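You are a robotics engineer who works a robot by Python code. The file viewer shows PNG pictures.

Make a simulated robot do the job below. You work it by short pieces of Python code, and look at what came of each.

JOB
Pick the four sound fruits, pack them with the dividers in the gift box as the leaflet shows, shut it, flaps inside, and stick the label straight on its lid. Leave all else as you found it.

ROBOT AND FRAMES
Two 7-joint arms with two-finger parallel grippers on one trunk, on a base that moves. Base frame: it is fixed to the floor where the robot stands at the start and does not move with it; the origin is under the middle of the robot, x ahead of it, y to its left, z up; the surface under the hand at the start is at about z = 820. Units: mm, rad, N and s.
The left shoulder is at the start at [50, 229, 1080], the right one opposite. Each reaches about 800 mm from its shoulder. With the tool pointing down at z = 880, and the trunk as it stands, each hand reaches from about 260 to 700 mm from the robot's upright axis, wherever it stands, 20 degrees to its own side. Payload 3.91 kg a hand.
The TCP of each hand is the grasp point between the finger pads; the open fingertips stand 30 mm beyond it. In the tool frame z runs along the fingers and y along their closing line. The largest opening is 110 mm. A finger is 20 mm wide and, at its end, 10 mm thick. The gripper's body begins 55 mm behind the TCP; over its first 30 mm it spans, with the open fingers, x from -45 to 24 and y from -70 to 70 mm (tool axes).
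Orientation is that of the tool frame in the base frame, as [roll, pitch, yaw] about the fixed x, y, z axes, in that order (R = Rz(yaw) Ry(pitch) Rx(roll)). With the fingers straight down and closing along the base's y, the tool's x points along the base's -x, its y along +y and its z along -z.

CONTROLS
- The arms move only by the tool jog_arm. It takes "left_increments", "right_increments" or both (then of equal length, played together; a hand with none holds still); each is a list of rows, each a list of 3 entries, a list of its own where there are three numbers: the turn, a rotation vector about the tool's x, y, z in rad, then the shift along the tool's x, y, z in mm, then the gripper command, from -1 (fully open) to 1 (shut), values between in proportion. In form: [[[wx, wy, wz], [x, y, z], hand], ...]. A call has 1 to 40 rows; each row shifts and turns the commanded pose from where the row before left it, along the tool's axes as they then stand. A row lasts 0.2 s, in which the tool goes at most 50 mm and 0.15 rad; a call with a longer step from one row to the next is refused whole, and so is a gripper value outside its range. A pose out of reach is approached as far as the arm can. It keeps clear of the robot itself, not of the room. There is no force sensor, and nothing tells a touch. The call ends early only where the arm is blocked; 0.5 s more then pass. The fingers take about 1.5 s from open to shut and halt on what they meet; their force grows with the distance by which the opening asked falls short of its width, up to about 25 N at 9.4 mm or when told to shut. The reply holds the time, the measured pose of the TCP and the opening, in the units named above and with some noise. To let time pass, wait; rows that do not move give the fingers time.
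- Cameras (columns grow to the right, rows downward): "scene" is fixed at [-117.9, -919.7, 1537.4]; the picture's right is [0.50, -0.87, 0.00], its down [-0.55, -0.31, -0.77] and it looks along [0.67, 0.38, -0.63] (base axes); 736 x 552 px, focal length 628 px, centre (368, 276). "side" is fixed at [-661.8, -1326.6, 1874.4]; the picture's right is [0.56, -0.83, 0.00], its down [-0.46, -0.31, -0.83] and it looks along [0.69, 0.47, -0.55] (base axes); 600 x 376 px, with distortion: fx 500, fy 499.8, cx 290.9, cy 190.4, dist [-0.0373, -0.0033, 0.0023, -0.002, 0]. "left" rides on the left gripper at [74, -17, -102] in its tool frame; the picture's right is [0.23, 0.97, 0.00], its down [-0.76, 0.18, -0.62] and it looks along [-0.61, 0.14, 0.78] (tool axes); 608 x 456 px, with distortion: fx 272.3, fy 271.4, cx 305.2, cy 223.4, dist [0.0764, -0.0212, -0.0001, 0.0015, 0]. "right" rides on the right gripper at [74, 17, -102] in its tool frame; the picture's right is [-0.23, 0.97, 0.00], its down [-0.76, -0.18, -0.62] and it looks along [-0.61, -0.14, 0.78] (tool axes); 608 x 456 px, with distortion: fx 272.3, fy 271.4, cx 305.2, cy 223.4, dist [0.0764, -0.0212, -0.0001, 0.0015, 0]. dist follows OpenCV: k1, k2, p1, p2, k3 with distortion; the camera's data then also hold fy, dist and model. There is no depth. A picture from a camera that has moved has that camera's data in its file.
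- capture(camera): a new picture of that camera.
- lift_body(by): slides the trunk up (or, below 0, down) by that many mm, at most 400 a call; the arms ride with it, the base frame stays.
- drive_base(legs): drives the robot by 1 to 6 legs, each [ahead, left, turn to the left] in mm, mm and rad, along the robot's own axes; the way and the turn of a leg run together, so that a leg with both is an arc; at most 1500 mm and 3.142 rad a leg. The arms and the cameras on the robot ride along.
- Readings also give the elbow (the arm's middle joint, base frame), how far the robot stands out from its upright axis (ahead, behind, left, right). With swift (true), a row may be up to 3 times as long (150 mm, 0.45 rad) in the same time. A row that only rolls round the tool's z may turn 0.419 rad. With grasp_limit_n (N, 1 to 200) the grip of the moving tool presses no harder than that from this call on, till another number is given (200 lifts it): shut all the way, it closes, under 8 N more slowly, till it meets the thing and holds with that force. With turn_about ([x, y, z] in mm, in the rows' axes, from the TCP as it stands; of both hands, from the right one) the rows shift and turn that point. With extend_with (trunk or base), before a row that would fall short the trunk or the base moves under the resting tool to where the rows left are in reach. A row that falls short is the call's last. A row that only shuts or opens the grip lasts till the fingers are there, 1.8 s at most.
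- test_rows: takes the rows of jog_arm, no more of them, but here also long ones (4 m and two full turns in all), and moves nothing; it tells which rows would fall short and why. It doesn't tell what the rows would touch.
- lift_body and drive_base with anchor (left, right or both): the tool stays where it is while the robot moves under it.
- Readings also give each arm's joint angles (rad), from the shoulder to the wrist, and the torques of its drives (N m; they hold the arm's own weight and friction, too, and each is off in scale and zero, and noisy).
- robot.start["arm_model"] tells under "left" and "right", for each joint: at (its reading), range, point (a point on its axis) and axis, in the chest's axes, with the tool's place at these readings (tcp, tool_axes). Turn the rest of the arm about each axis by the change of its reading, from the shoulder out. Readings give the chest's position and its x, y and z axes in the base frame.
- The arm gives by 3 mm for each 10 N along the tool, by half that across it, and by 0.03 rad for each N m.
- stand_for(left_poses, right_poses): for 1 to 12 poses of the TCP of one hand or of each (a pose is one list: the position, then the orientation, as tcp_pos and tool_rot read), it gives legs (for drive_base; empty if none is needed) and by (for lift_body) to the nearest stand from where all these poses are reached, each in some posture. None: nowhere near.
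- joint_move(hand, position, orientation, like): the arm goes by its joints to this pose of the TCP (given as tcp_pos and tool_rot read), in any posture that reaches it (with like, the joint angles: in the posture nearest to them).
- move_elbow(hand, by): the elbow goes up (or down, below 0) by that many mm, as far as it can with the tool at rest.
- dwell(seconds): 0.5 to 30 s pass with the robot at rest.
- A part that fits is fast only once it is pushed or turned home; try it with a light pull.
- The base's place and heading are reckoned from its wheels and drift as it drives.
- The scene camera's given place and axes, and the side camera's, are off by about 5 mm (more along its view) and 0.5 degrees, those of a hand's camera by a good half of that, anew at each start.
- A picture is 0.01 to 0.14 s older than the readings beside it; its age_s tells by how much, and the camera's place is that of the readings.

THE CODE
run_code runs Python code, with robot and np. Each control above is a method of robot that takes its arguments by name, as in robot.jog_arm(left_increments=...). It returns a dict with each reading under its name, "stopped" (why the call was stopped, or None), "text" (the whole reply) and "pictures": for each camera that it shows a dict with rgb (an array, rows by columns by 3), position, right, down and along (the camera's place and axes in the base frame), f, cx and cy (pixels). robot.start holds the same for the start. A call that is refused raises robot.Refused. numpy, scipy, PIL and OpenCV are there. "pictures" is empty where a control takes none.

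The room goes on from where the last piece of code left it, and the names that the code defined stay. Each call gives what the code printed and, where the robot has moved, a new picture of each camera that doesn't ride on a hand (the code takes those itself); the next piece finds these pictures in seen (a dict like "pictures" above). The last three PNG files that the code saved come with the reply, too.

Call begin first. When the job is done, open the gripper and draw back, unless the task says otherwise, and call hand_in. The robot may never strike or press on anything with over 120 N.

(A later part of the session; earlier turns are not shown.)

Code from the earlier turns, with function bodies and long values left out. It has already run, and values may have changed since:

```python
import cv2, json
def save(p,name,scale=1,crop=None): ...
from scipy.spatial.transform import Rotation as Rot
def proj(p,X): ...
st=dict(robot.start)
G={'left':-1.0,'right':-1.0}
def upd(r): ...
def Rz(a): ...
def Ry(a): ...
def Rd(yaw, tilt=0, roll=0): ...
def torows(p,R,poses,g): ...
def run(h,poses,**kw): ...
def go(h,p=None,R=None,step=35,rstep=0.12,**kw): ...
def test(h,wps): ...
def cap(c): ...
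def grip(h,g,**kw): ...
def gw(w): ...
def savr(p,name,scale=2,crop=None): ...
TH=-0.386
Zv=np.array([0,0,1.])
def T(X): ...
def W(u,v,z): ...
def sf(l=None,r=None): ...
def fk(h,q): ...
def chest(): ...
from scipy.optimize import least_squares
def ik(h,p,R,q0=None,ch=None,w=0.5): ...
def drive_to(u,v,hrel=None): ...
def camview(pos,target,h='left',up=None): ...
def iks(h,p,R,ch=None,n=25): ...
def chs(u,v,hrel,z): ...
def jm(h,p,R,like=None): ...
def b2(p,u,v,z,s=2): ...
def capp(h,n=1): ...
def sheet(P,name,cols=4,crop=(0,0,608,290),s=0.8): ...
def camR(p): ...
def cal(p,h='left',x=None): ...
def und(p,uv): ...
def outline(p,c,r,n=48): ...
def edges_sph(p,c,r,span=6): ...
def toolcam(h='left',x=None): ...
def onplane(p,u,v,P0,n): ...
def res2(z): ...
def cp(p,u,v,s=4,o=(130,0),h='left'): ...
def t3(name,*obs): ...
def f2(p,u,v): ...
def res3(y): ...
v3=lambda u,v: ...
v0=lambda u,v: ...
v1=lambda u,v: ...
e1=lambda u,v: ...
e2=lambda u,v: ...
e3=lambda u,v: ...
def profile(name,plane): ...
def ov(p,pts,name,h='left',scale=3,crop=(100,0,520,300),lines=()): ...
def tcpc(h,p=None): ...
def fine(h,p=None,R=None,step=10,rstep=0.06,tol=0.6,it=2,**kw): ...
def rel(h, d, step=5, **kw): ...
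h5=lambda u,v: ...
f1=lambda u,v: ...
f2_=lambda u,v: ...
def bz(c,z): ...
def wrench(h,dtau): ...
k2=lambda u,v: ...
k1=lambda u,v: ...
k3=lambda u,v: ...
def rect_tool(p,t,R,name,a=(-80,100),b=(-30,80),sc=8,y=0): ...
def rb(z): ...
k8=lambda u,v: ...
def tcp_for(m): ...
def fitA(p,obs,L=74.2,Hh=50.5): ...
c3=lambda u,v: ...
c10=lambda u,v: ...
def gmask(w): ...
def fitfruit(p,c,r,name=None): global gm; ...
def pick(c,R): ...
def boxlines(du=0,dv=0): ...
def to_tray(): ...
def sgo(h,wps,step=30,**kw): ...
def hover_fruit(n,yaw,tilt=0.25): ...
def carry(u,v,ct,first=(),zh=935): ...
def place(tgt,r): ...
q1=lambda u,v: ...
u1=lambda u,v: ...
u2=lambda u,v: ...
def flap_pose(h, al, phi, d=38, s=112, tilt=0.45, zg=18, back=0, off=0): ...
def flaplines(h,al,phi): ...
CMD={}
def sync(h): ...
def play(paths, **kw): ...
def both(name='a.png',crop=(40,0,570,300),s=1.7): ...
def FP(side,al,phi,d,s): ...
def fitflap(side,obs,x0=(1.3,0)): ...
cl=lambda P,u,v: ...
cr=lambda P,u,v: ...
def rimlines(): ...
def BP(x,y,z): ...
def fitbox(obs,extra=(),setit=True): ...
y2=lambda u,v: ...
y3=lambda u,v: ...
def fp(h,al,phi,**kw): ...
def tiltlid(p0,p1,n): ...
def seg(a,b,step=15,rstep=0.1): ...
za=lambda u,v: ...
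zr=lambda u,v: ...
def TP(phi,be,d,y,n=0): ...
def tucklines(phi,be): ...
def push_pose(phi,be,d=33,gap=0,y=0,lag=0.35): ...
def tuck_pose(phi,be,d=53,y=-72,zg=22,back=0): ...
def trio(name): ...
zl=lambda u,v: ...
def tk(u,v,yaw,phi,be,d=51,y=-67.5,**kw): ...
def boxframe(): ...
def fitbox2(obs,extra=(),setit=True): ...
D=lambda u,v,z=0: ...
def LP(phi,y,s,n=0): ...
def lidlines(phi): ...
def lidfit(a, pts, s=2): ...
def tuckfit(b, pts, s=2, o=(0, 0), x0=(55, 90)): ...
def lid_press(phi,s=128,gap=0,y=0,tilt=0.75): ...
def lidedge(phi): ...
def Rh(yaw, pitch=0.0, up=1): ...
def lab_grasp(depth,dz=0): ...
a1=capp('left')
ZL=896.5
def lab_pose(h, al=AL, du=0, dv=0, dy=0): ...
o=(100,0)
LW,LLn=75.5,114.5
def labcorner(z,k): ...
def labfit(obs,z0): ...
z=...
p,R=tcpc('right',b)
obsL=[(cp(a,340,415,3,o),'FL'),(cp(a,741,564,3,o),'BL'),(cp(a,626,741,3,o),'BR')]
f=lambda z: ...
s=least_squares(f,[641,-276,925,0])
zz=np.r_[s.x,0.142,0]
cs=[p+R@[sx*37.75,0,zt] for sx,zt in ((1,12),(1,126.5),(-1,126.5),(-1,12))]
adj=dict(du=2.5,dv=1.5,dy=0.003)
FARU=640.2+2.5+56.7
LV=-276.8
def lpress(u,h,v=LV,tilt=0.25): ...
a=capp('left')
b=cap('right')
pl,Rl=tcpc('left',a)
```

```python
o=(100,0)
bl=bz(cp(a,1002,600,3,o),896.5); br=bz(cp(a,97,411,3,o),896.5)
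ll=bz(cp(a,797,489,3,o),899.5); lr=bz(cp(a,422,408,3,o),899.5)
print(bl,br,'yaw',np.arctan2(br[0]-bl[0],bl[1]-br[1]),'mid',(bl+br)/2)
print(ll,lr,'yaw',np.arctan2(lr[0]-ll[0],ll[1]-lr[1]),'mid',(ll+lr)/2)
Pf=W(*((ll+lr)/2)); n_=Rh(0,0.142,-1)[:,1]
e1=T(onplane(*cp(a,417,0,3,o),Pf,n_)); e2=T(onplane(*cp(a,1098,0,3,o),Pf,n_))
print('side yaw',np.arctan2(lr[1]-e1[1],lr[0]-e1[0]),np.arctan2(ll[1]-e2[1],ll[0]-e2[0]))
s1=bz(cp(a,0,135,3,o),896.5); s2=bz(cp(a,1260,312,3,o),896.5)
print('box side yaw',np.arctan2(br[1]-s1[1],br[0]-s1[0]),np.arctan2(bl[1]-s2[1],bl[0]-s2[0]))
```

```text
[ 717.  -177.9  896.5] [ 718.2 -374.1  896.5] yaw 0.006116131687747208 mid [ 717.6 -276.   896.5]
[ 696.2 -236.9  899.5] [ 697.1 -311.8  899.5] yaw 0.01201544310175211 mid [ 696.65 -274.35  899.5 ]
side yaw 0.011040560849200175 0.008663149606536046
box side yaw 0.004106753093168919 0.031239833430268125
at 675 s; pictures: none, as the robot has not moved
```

```python
adj=dict(du=4.0,dv=0.3,dy=0.0)
play({'right':seg(CMD['right'],lab_pose(3,**adj),1)+[lab_pose(h,**adj) for h in (2,1,0.3)]})
b=capp('right'); save(b,'b.png',5,(250,40,430,220))
FARU=698.0; LV=-275.7
sync('left')
play({'left':seg(CMD['left'],lpress(FARU-9,8,LV),5)+[lpress(FARU-9,h,LV) for h in (6,5)]})
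a=capp('left'); b=cap('right'); save(b,'c.png',5,(250,40,430,220))
save(a,'a.png',3,(100,0,520,300))
pl,Rl=tcpc('left',a); print(T(pl+Rl@[9,0,28.5]))
```

```text
right err [-1.4 -1.5 -0.6] [-0.003  0.002  0.002] w 0.1 tq [11.96, -3.87, 3.06, 5.93, -1.28, 0.07, 0.0]
left err [-0.2 -0.6  1.1] [-0.001  0.001 -0.004] w 29.5 tq [15.17, 0.17, 5.24, -2.2, -0.16, 0.09, 0.0]
[ 688.8 -276.3  902.5]
at 679 s; pictures: scene, side, b.png, c.png, a.png
```

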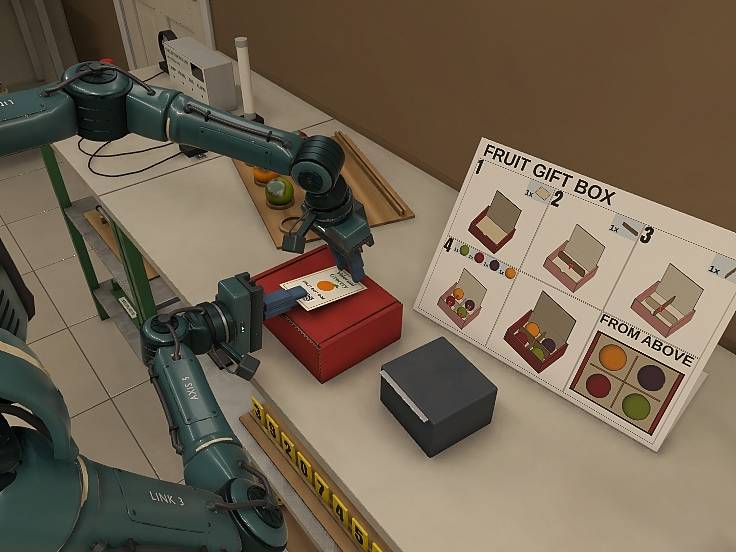

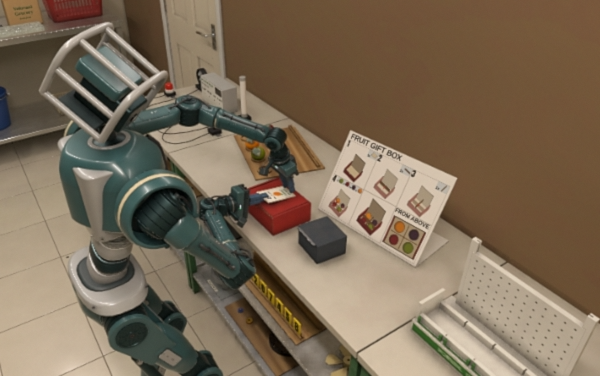

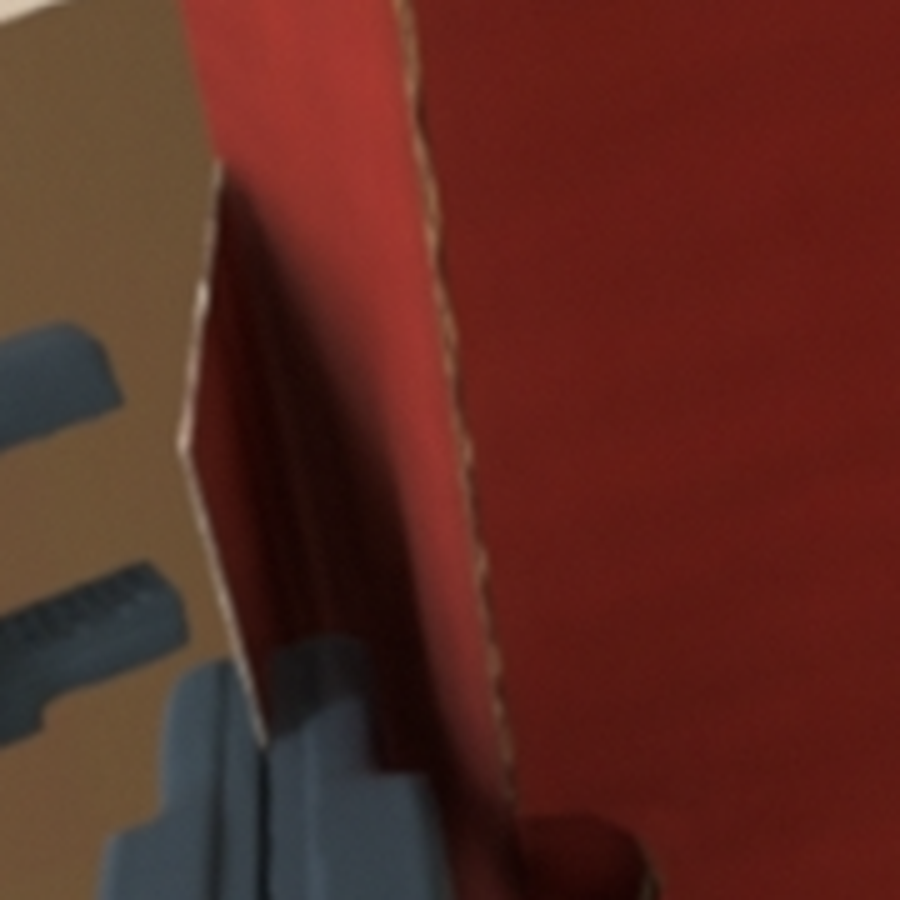

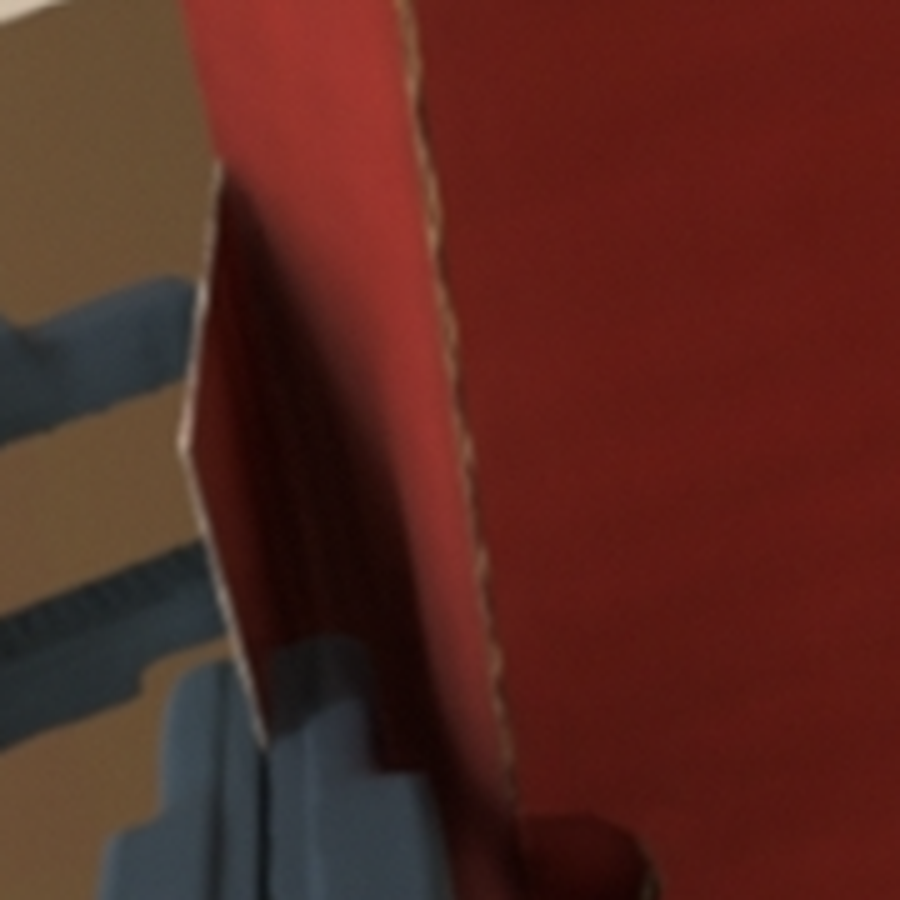

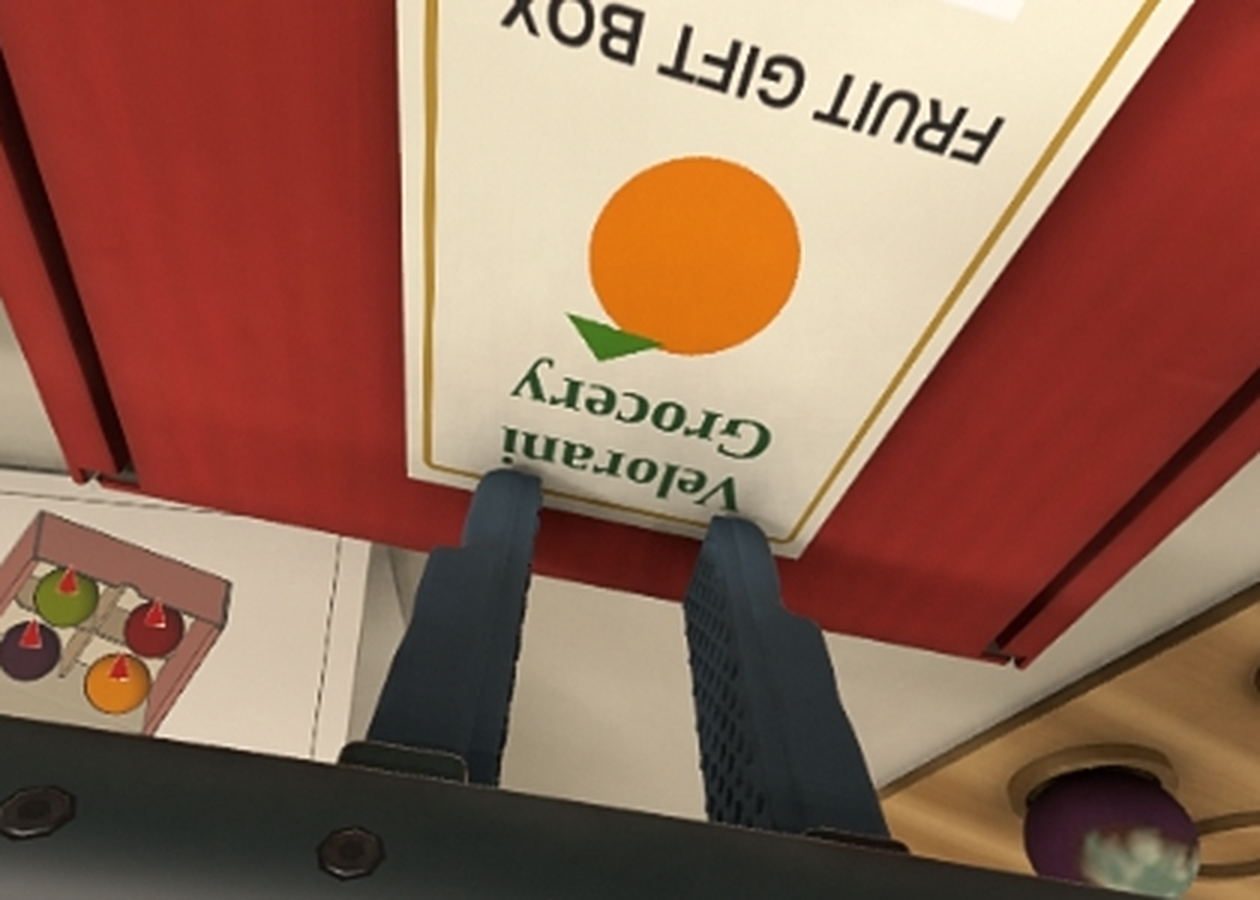

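```python
def orange(p):
    im=p['rgb'].astype(int); m=(im[...,0]>170)&(im[...,1]>80)&(im[...,1]<165)&(im[...,2]<70)
    n,lab,stt,cen=cv2.connectedComponentsWithStats(m.astype(np.uint8)); k=1+np.argmax(stt[1:,4]); return cen[k].round(2),stt[k,4]
print(orange(a)); tq0=np.array(st['left_joint torques'])
for h in (4,3,2,1,0):
    q=lpress(FARU-10,h,LV)
    r=upd(robot.jog_arm(left_increments=torows(*CMD['left'],[q],G['left'])+[[[0,0,0],[0,0,0],G['left']]]*2)); CMD['left']=q
    a=cap('left'); pl,Rl=tcpc('left',a)
    print(h,T(pl+Rl@[9,0,28.5]),orange(a),wrench('left',np.array(st['left_joint torques'])-tq0))
b=cap('right'); save(b,'c.png',5,(250,40,430,220)); save(a,'a.png',3,(100,0,520,300))
```

```text
(array([331.13,  84.71]), np.int32(3545))
4 [ 687.6 -277.9  901.4] (array([332.6 ,  88.23]), np.int32(3506)) [-0.1  0.5  0. ]
3 [ 687.3 -276.8  899.8] (array([332.69,  89.7 ]), np.int32(3529)) [-1.   0.8  1.1]
2 [ 688. -278.  900.] (array([332.73,  90.53]), np.int32(3525)) [-0.2  0.4  1.1]
1 [ 688.  -278.   899.9] (array([332.7 ,  90.62]), np.int32(3523)) [-0.3  0.5  2.3]
0 [ 688.  -278.   899.9] (array([332.73,  90.66]), np.int32(3528)) [-0.   0.4  2.4]
at 682 s; pictures: scene, side, c.png, a.png
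```

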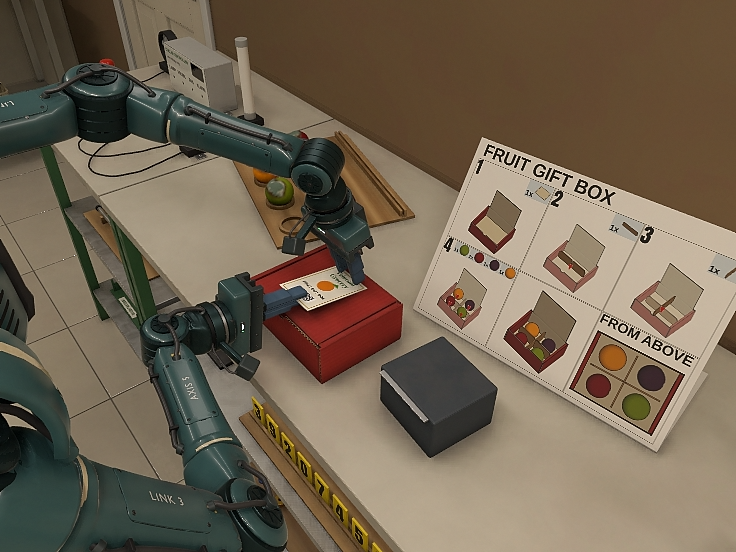

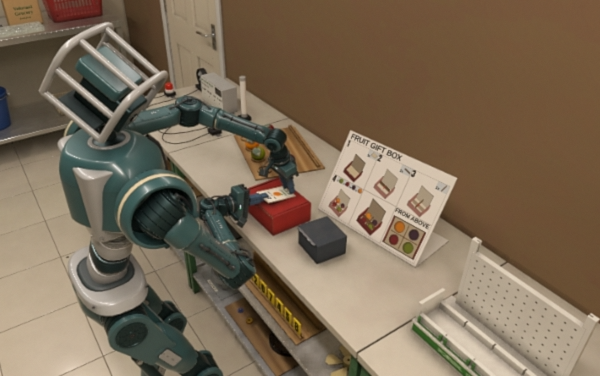

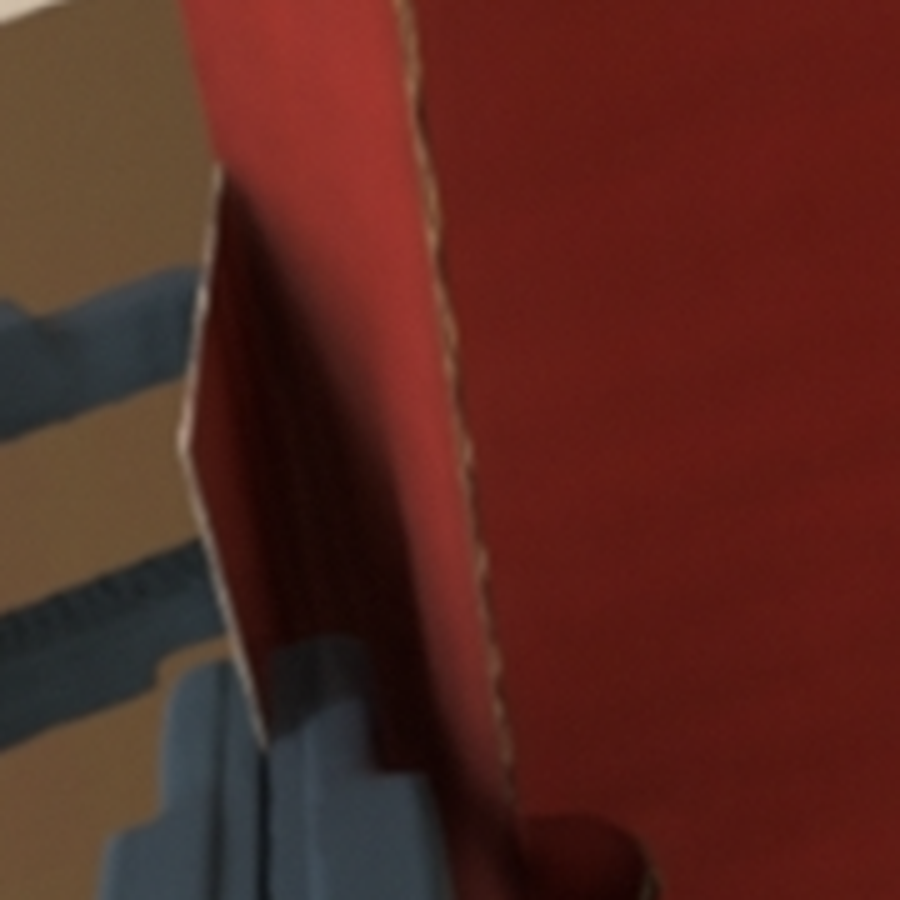

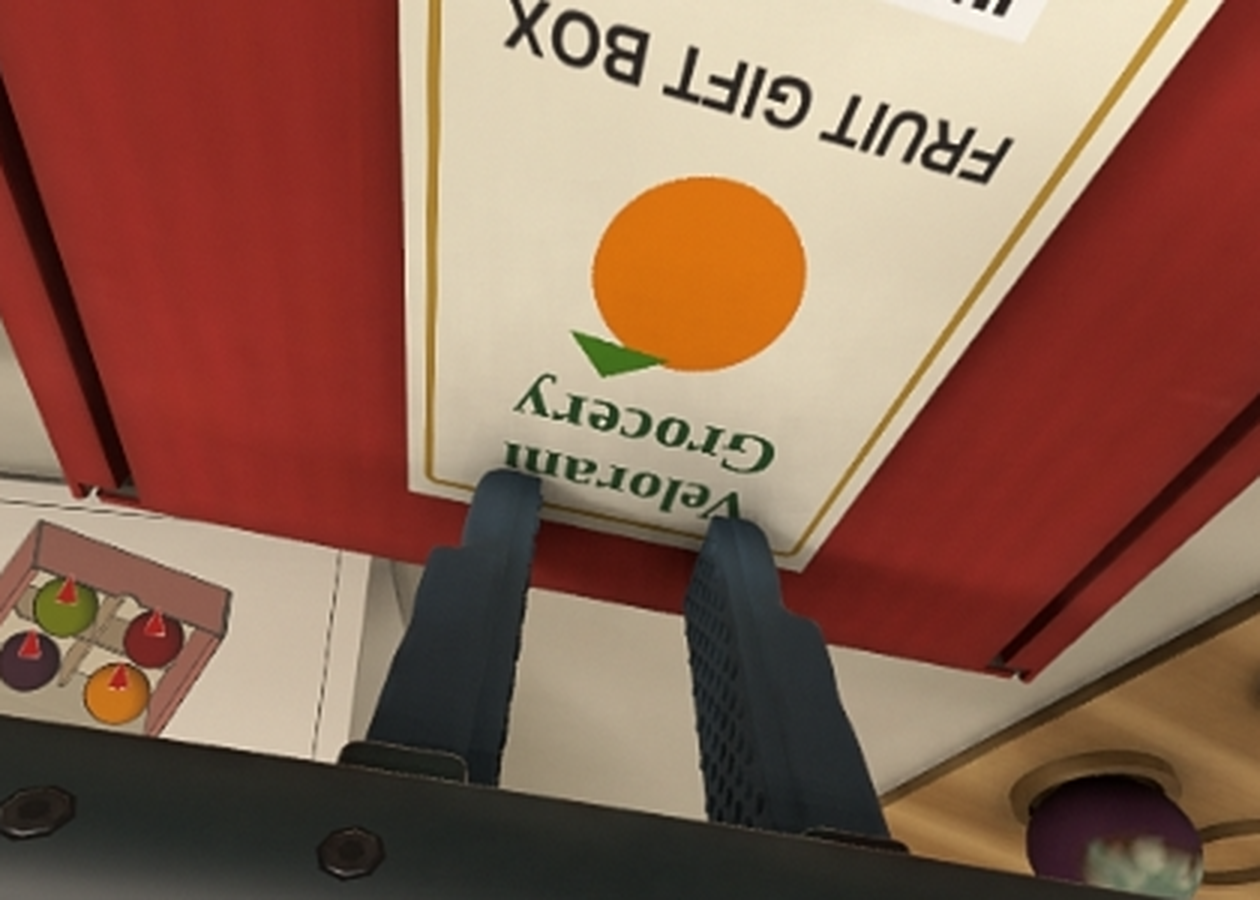

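```python
p,R=CMD['right']
G['right']=gw(5)
q=(p+1.5*Zv,R)
play({'right':[q,q,q]})
b=capp('right'); save(b,'b.png',5,(250,40,430,220)); a=cap('left'); print(orange(a))
q2=(q[0]-12*R[:,2],R)
play({'right':seg(q,q2,2)})
b=capp('right'); save(b,'c.png',5,(250,40,430,220)); a=cap('left'); print(orange(a))
save(a,'a.png',3,(100,0,520,300))
```

```text
right err [-0.8 -1.4 -1.5] [-0.004  0.002  0.001] w 4.3 tq [12.51, -3.56, 3.23, 5.98, -1.36, 0.05, 0.01]
(array([332.69,  90.31]), np.int32(3533))
right err [-2.3 -1.4 -0.1] [-0.003  0.001  0.001] w 4.3 tq [11.76, -3.45, 2.92, 6.32, -1.48, 0.06, 0.01]
(array([332.76,  90.32]), np.int32(3543))
at 685 s; pictures: scene, side, b.png, c.png, a.png
```

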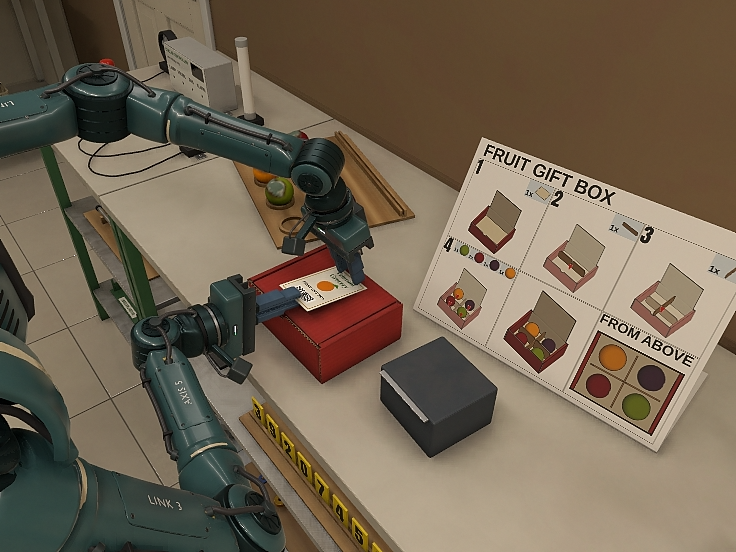

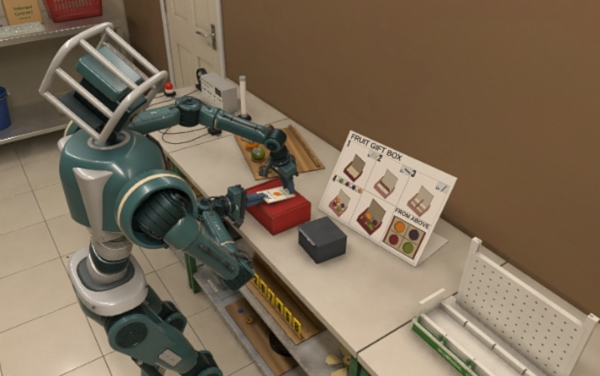

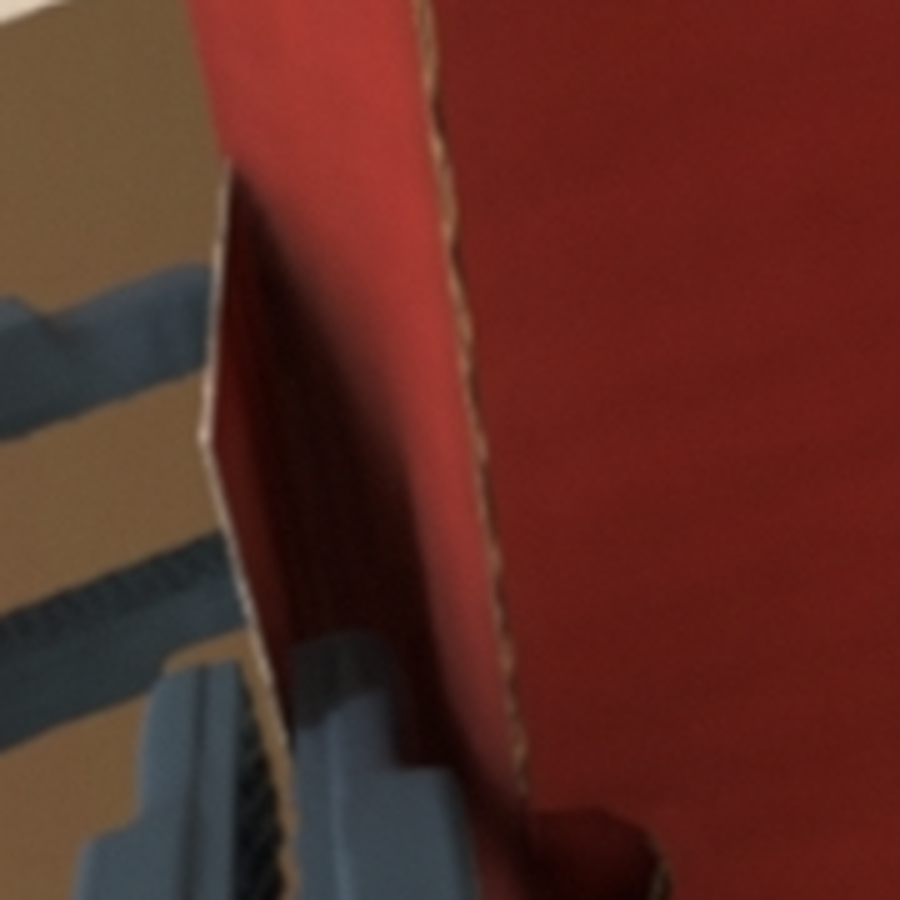

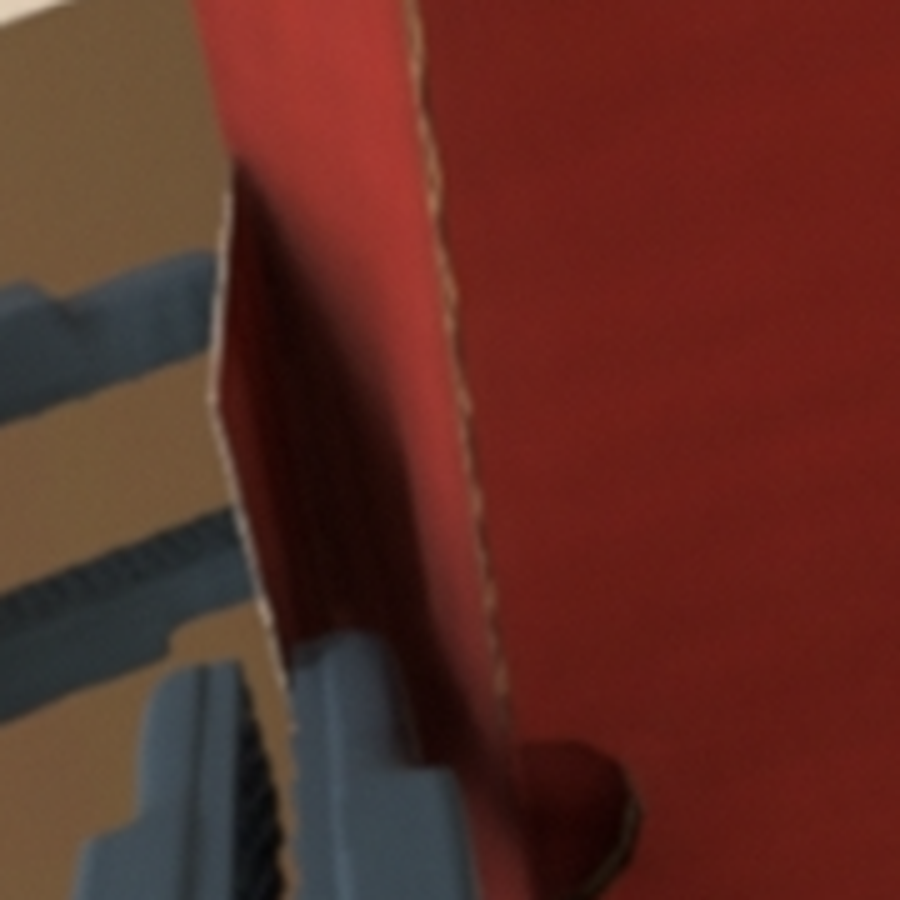

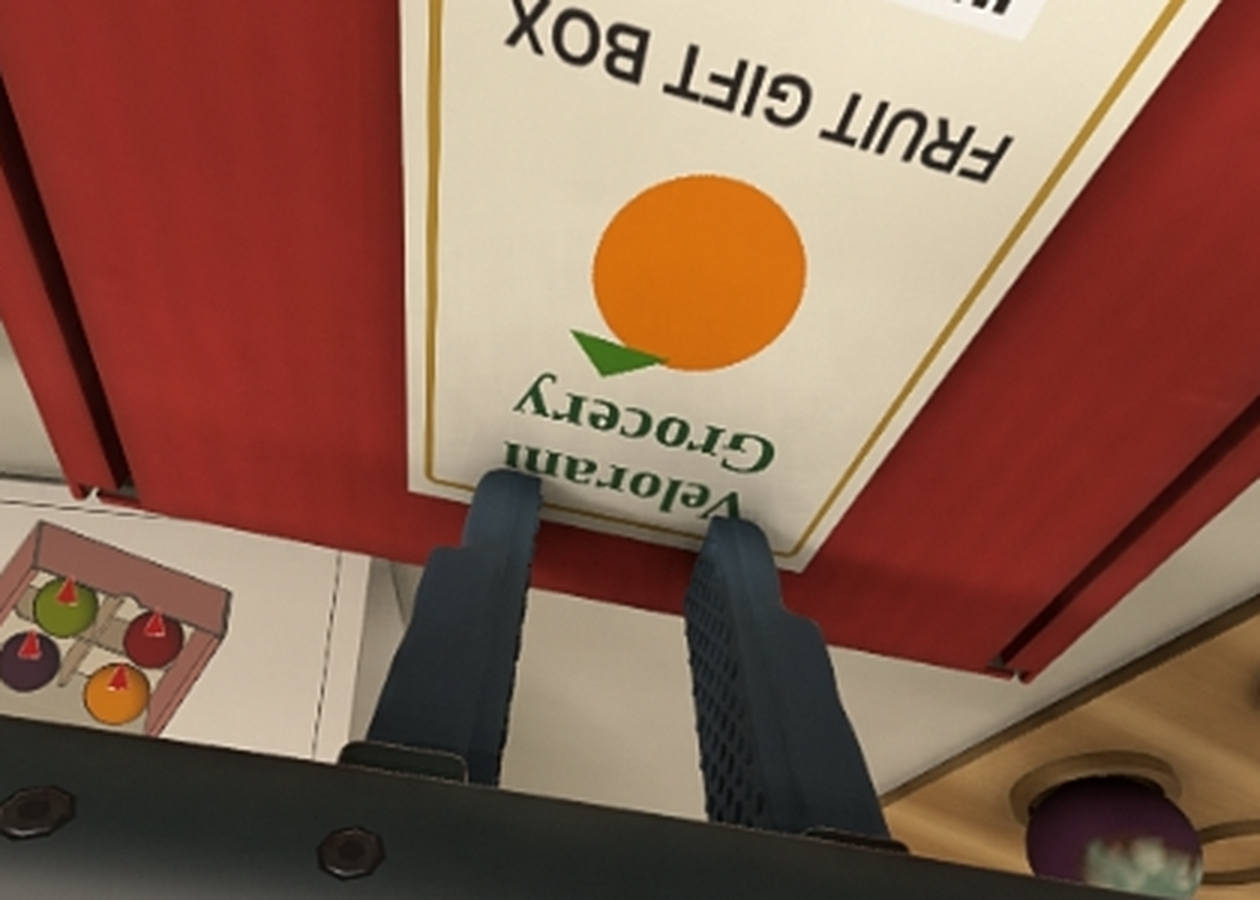

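```python
p,R=CMD['right']
q1=(p+D(-12,0,0),R); q2=(p+D(-40,0,6),R)
play({'right':seg((p,R),q1,1.5)+seg(q1,q2,7)})
b=capp('right'); save(b,'c.png',5,(250,10,430,190)); a=cap('left'); print(orange(a))
pl,Rl=tcpc('left',a); print(T(pl+Rl@[9,0,28.5]),wrench('left',np.array(st['left_joint torques'])-tq0))
save(a,'a.png',3,(100,0,520,300))
```

```text
right err [ 0.1 -2.5  1.5] [-0.003  0.002  0.   ] w 4.2 tq [9.77, -4.24, 2.48, 6.17, -1.38, 0.05, -0.03]
(array([333.13,  79.87]), np.int32(3737))
[ 687.6 -277.2  897.2] [-0.2  0.2  0.4]
at 689 s; pictures: scene, side, c.png, a.png
```

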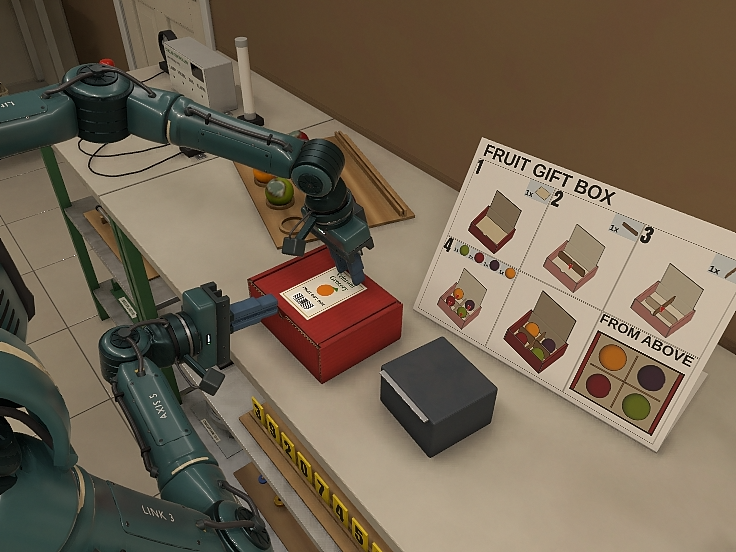

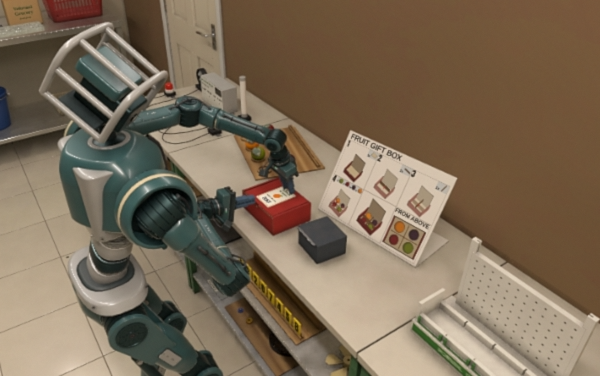

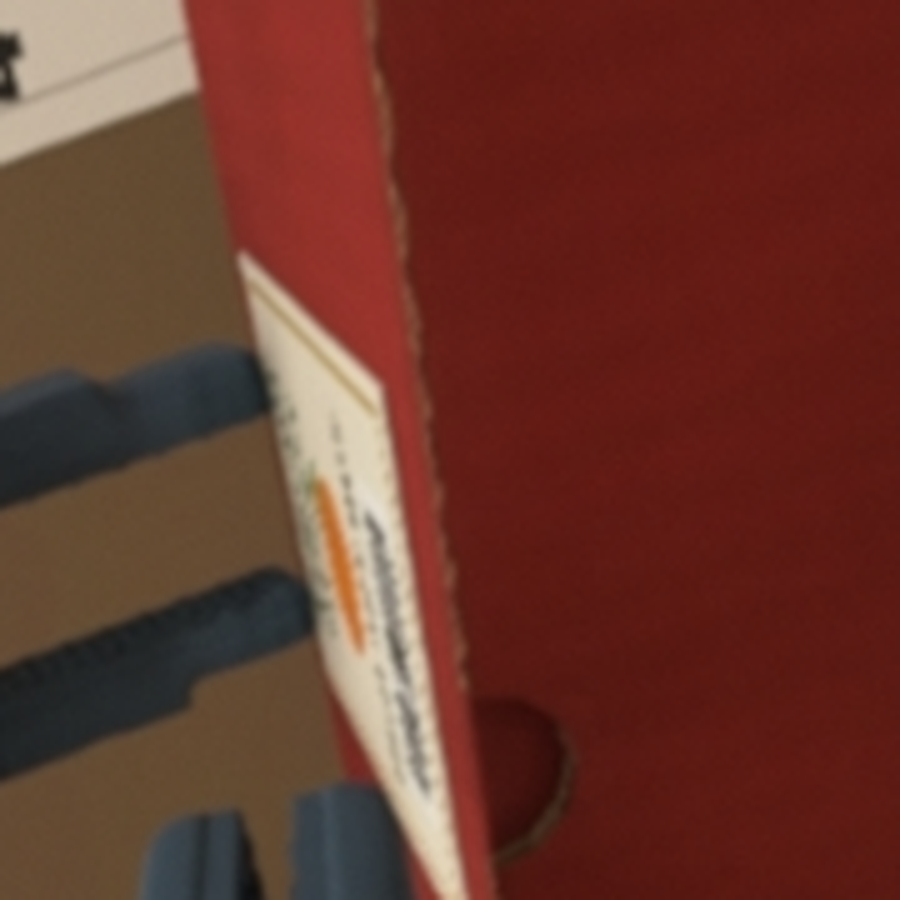

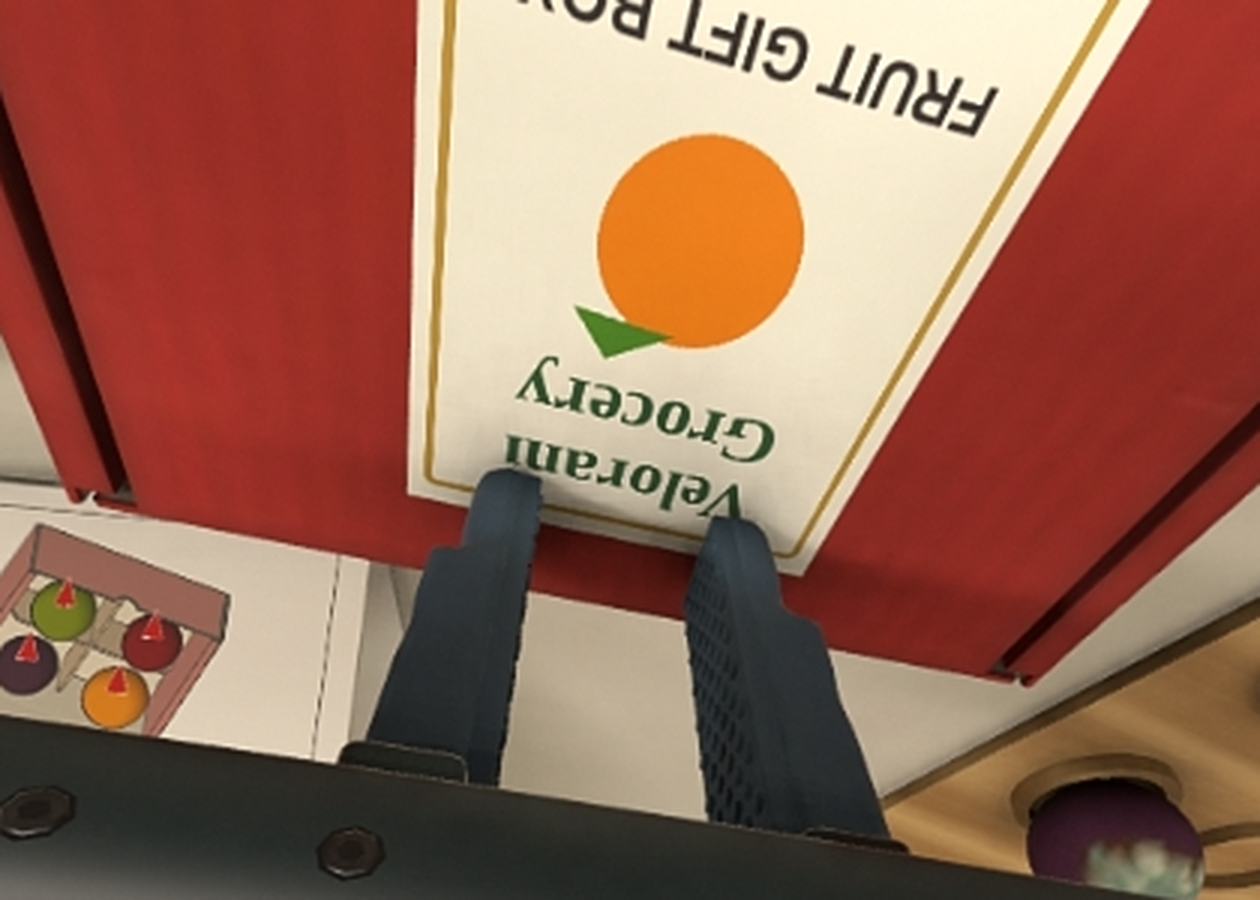

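```python
def whitec(p,box=(295,50,360,150)):
    im=p['rgb'][box[1]:box[3],box[0]:box[2]].astype(float); w=np.clip((im[...,1]-70)/60,0,1)
    ys,xs=np.mgrid[:w.shape[0],:w.shape[1]]
    # only the near (right-hand in picture) border: last bright column per row
    out=[]
    for y in range(45,95,10):
        row=w[y]; k=np.max(np.nonzero(row>0.9)[0]); out.append(k+row[k+1:k+4].sum())
    return np.round(np.mean(out),2)
print(whitec(cap('right')))
tq0=np.array(st['left_joint torques']); w0=whitec(cap('right'))
for h in (-1,-2,-3,-4,-5,-6):
    q=lpress(FARU-10,h,LV)
    r=upd(robot.jog_arm(left_increments=torows(*CMD['left'],[q],G['left'])+[[[0,0,0],[0,0,0],G['left']]]*2)); CMD['left']=q
    a=cap('left'); pl,Rl=tcpc('left',a); w=whitec(cap('right'))
    print(h,T(pl+Rl@[9,0,28.5]),orange(a),wrench('left',np.array(st['left_joint torques'])-tq0),w)
    if w-w0>0.8: break
upd(robot.dwell(seconds=1.5))
b=cap('right'); print(whitec(b)); save(b,'c.png',5,(250,10,430,190))
```

```text
35.55
-1 [ 687.7 -278.2  896.7] (array([333.02,  80.42]), np.int32(3742)) [-2.2  1.5  5.1] 35.49
-2 [ 687.8 -278.1  896.5] (array([333.04,  80.63]), np.int32(3761)) [-0.5  0.9  4.9] 35.65
-3 [ 688.8 -277.7  896.4] (array([333.01,  79.8 ]), np.int32(3768)) [ 1.  -0.7  5.4] 40.18
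40.26
at 693 s; pictures: scene, side, c.png
```

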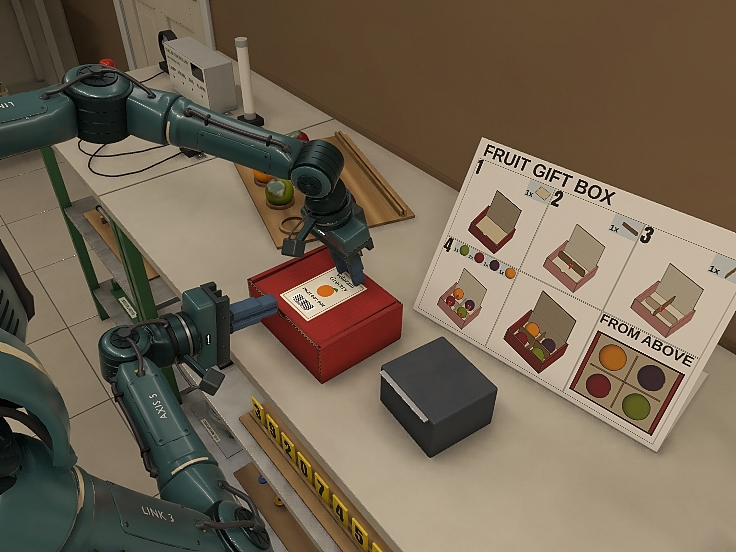

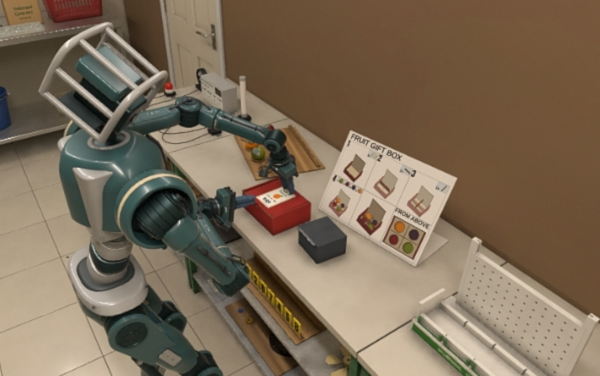

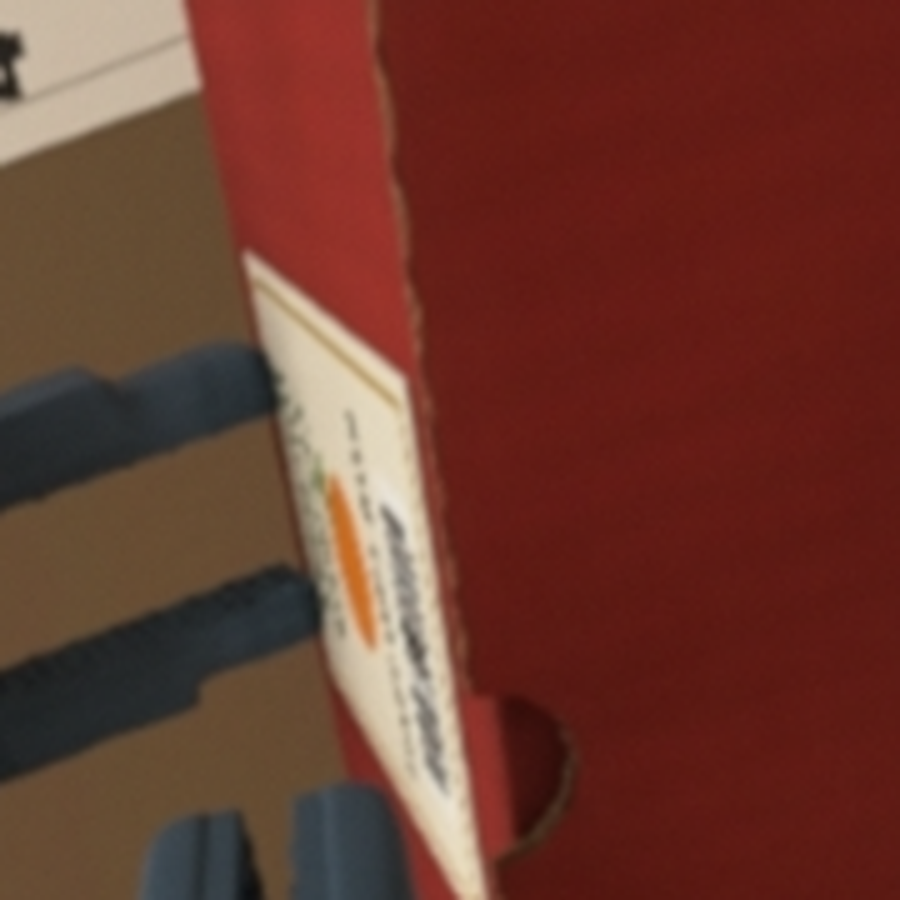

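```python
play({'left':[lpress(FARU-10,h,LV) for h in (-2,-1,0,1,2,4,7,11,15)]})
upd(robot.dwell(seconds=2))
a=cap('left'); b=cap('right'); print(whitec(b)); save(b,'c.png',5,(250,10,430,190)); save(a,'a.png',3,(100,0,520,300))
```

```text
left err [ 0.2 -1.6  2. ] [-0.     0.    -0.003] w 29.5 tq [15.31, 0.61, 5.3, -2.11, -0.06, -0.02, -0.04]
40.27
at 697 s; pictures: scene, side, c.png, a.png
```

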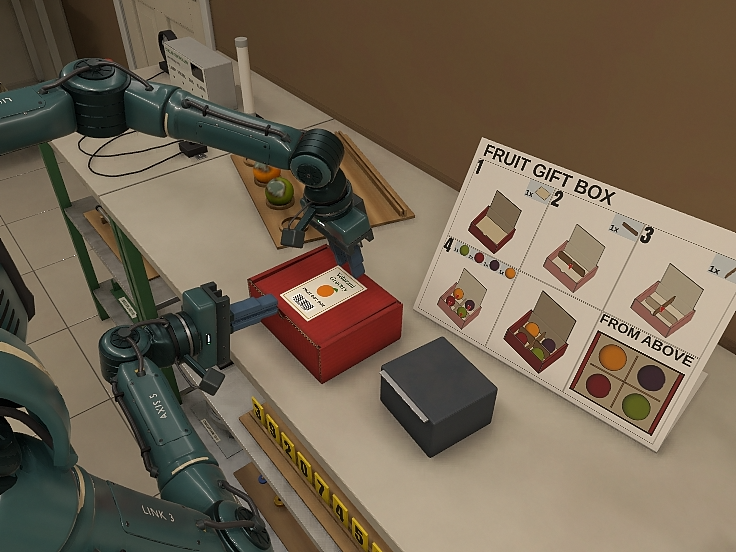

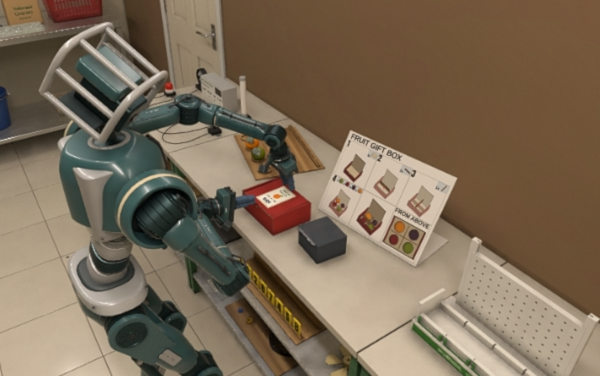

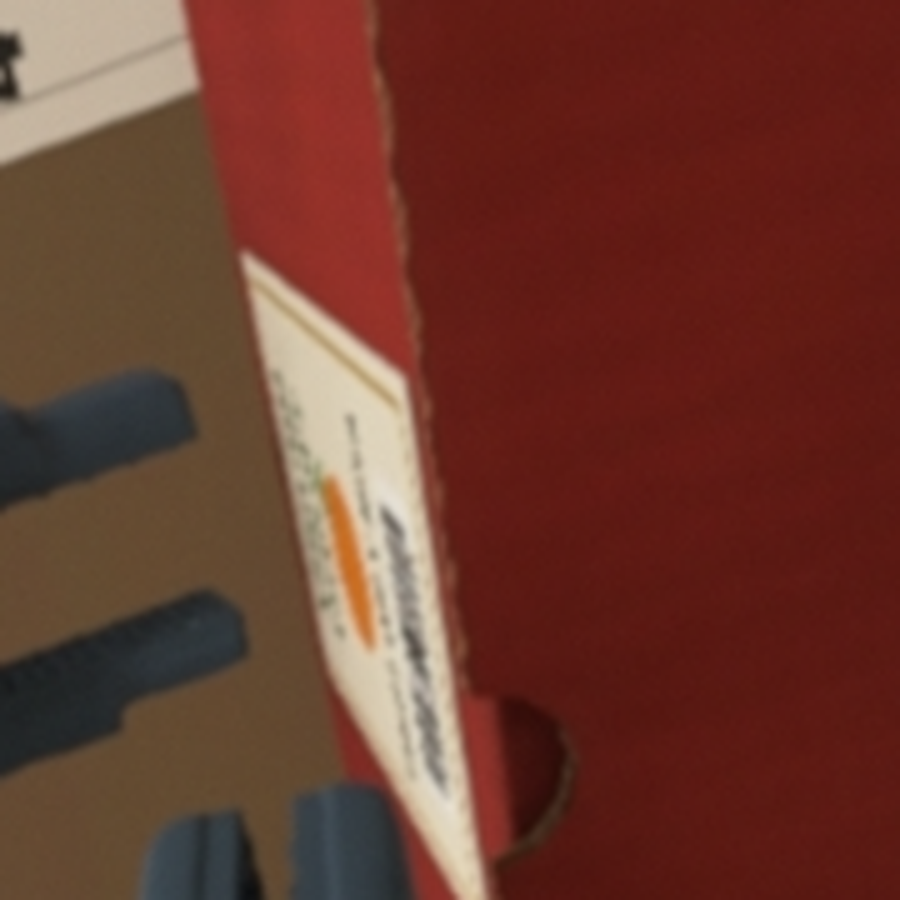

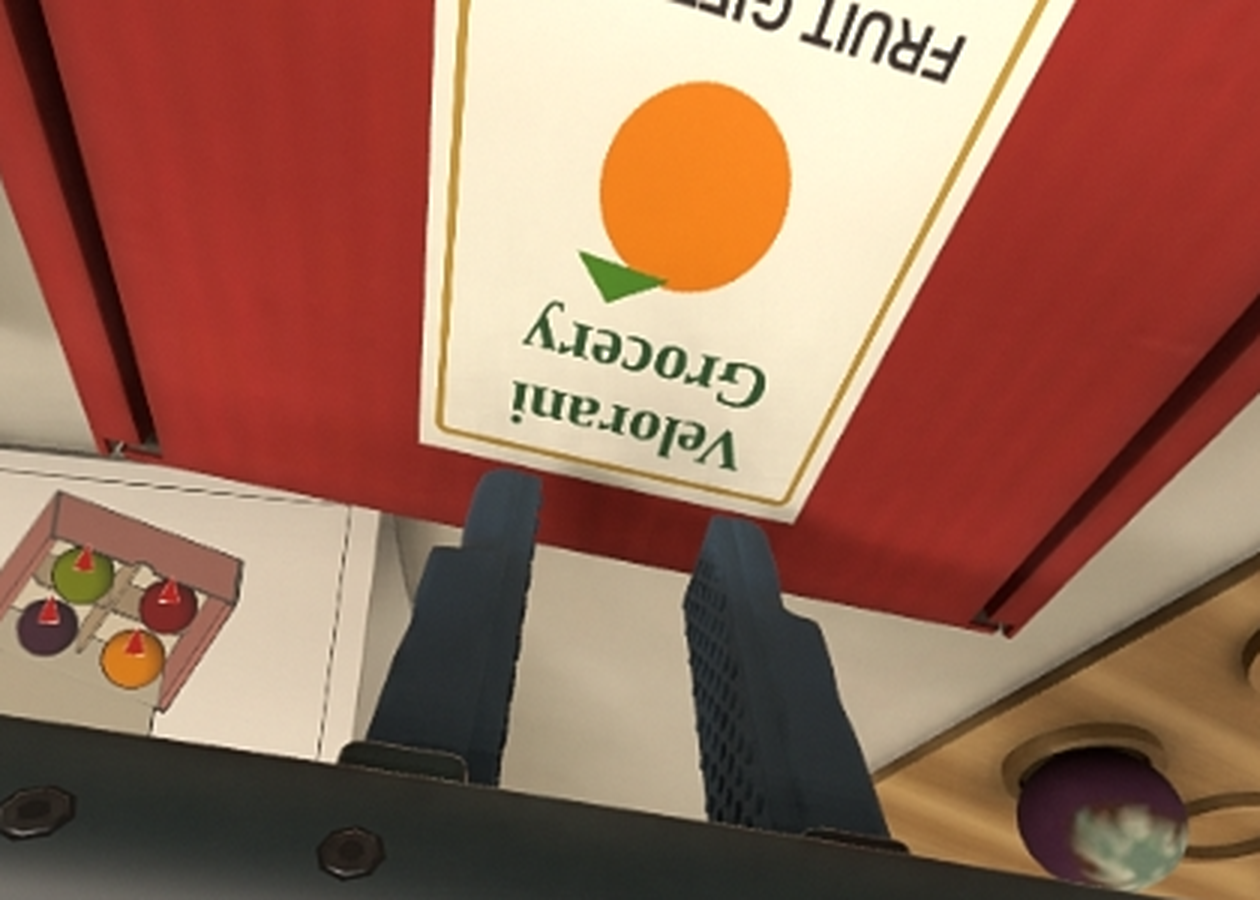

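```python
p,R=CMD['right']
play({'right':seg((p,R),(p+D(-20,0,4),R),8)})
b=capp('right'); save(b,'b.png',5,(250,10,430,190))
def orange_r(p):
    im=p['rgb'][60:170,280:360].astype(float); w=np.clip((im[...,1]-70)/60,0,1)
    ys,xs=np.mgrid[:w.shape[0],:w.shape[1]]
    out=[]
    for y in range(35,75,5):
        row=w[y]; k=np.max(np.nonzero(row>0.9)[0]); out.append(k+row[k+1:k+4].sum())
    return np.round(np.mean(out),2)
UN=602
play({'left':seg(CMD['left'],lpress(UN,15,LV,0.12),12)+[lpress(UN,h,LV,0.12) for h in (10,6,3,1)]})
upd(robot.dwell(seconds=0.5))
tq0=np.array(st['left_joint torques']); w0=orange_r(cap('right')); print(w0)
for h in np.arange(0,-7.1,-0.7):
    q=lpress(UN,h,LV,0.12)
    r=upd(robot.jog_arm(left_increments=torows(*CMD['left'],[q],G['left'])+[[[0,0,0],[0,0,0],G['left']]]*2)); CMD['left']=q
    a=cap('left'); pl,Rl=tcpc('left',a); w=orange_r(cap('right'))
    print(round(h,1),T(pl+Rl@[9,0,28.5]),wrench('left',np.array(st['left_joint torques'])-tq0),w)
    if abs(w-w0)>0.5: break
b=cap('right'); save(b,'c.png',5,(250,10,430,190)); save(a,'a.png',3,(100,0,520,300))
```

```text
right err [-0.7 -1.7  0.6] [-0.003  0.001 -0.   ] w 4.2 tq [9.61, -4.41, 2.74, 5.69, -1.18, 0.07, -0.05]
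left err [-0.9 -2.8 -1.2] [-0.003 -0.001 -0.002] w 29.5 tq [13.97, -0.21, 5.73, -1.92, -0.08, -0.01, 0.04]
56.78
0.0 [ 601.  -278.4  896.1] [-0.7  1.   1. ] 56.76
-0.7 [ 601.8 -278.4  895.6] [-0.7  0.7  1. ] 56.66
-1.4 [ 601.7 -278.4  895.6] [-0.4  0.1  0.4] 56.69
-2.1 [ 601.5 -277.   894.2] [-0.1  0.3  0.4] 56.93
-2.8 [ 601.5 -277.   894.1] [ 0.3 -0.   2. ] 56.79
-3.5 [ 601.5 -277.   894. ] [ 0.7 -0.1  2. ] 56.92
-4.2 [ 601.6 -277.   894. ] [-0.4  0.7  4.5] 57.24
-4.9 [ 601.6 -277.   894. ] [-1.5 -0.3  6.4] 57.18
-5.6 [ 601.6 -277.   893.9] [-1.3 -0.3  5.8] 57.52
at 708 s; pictures: scene, side, b.png, c.png, a.png
```

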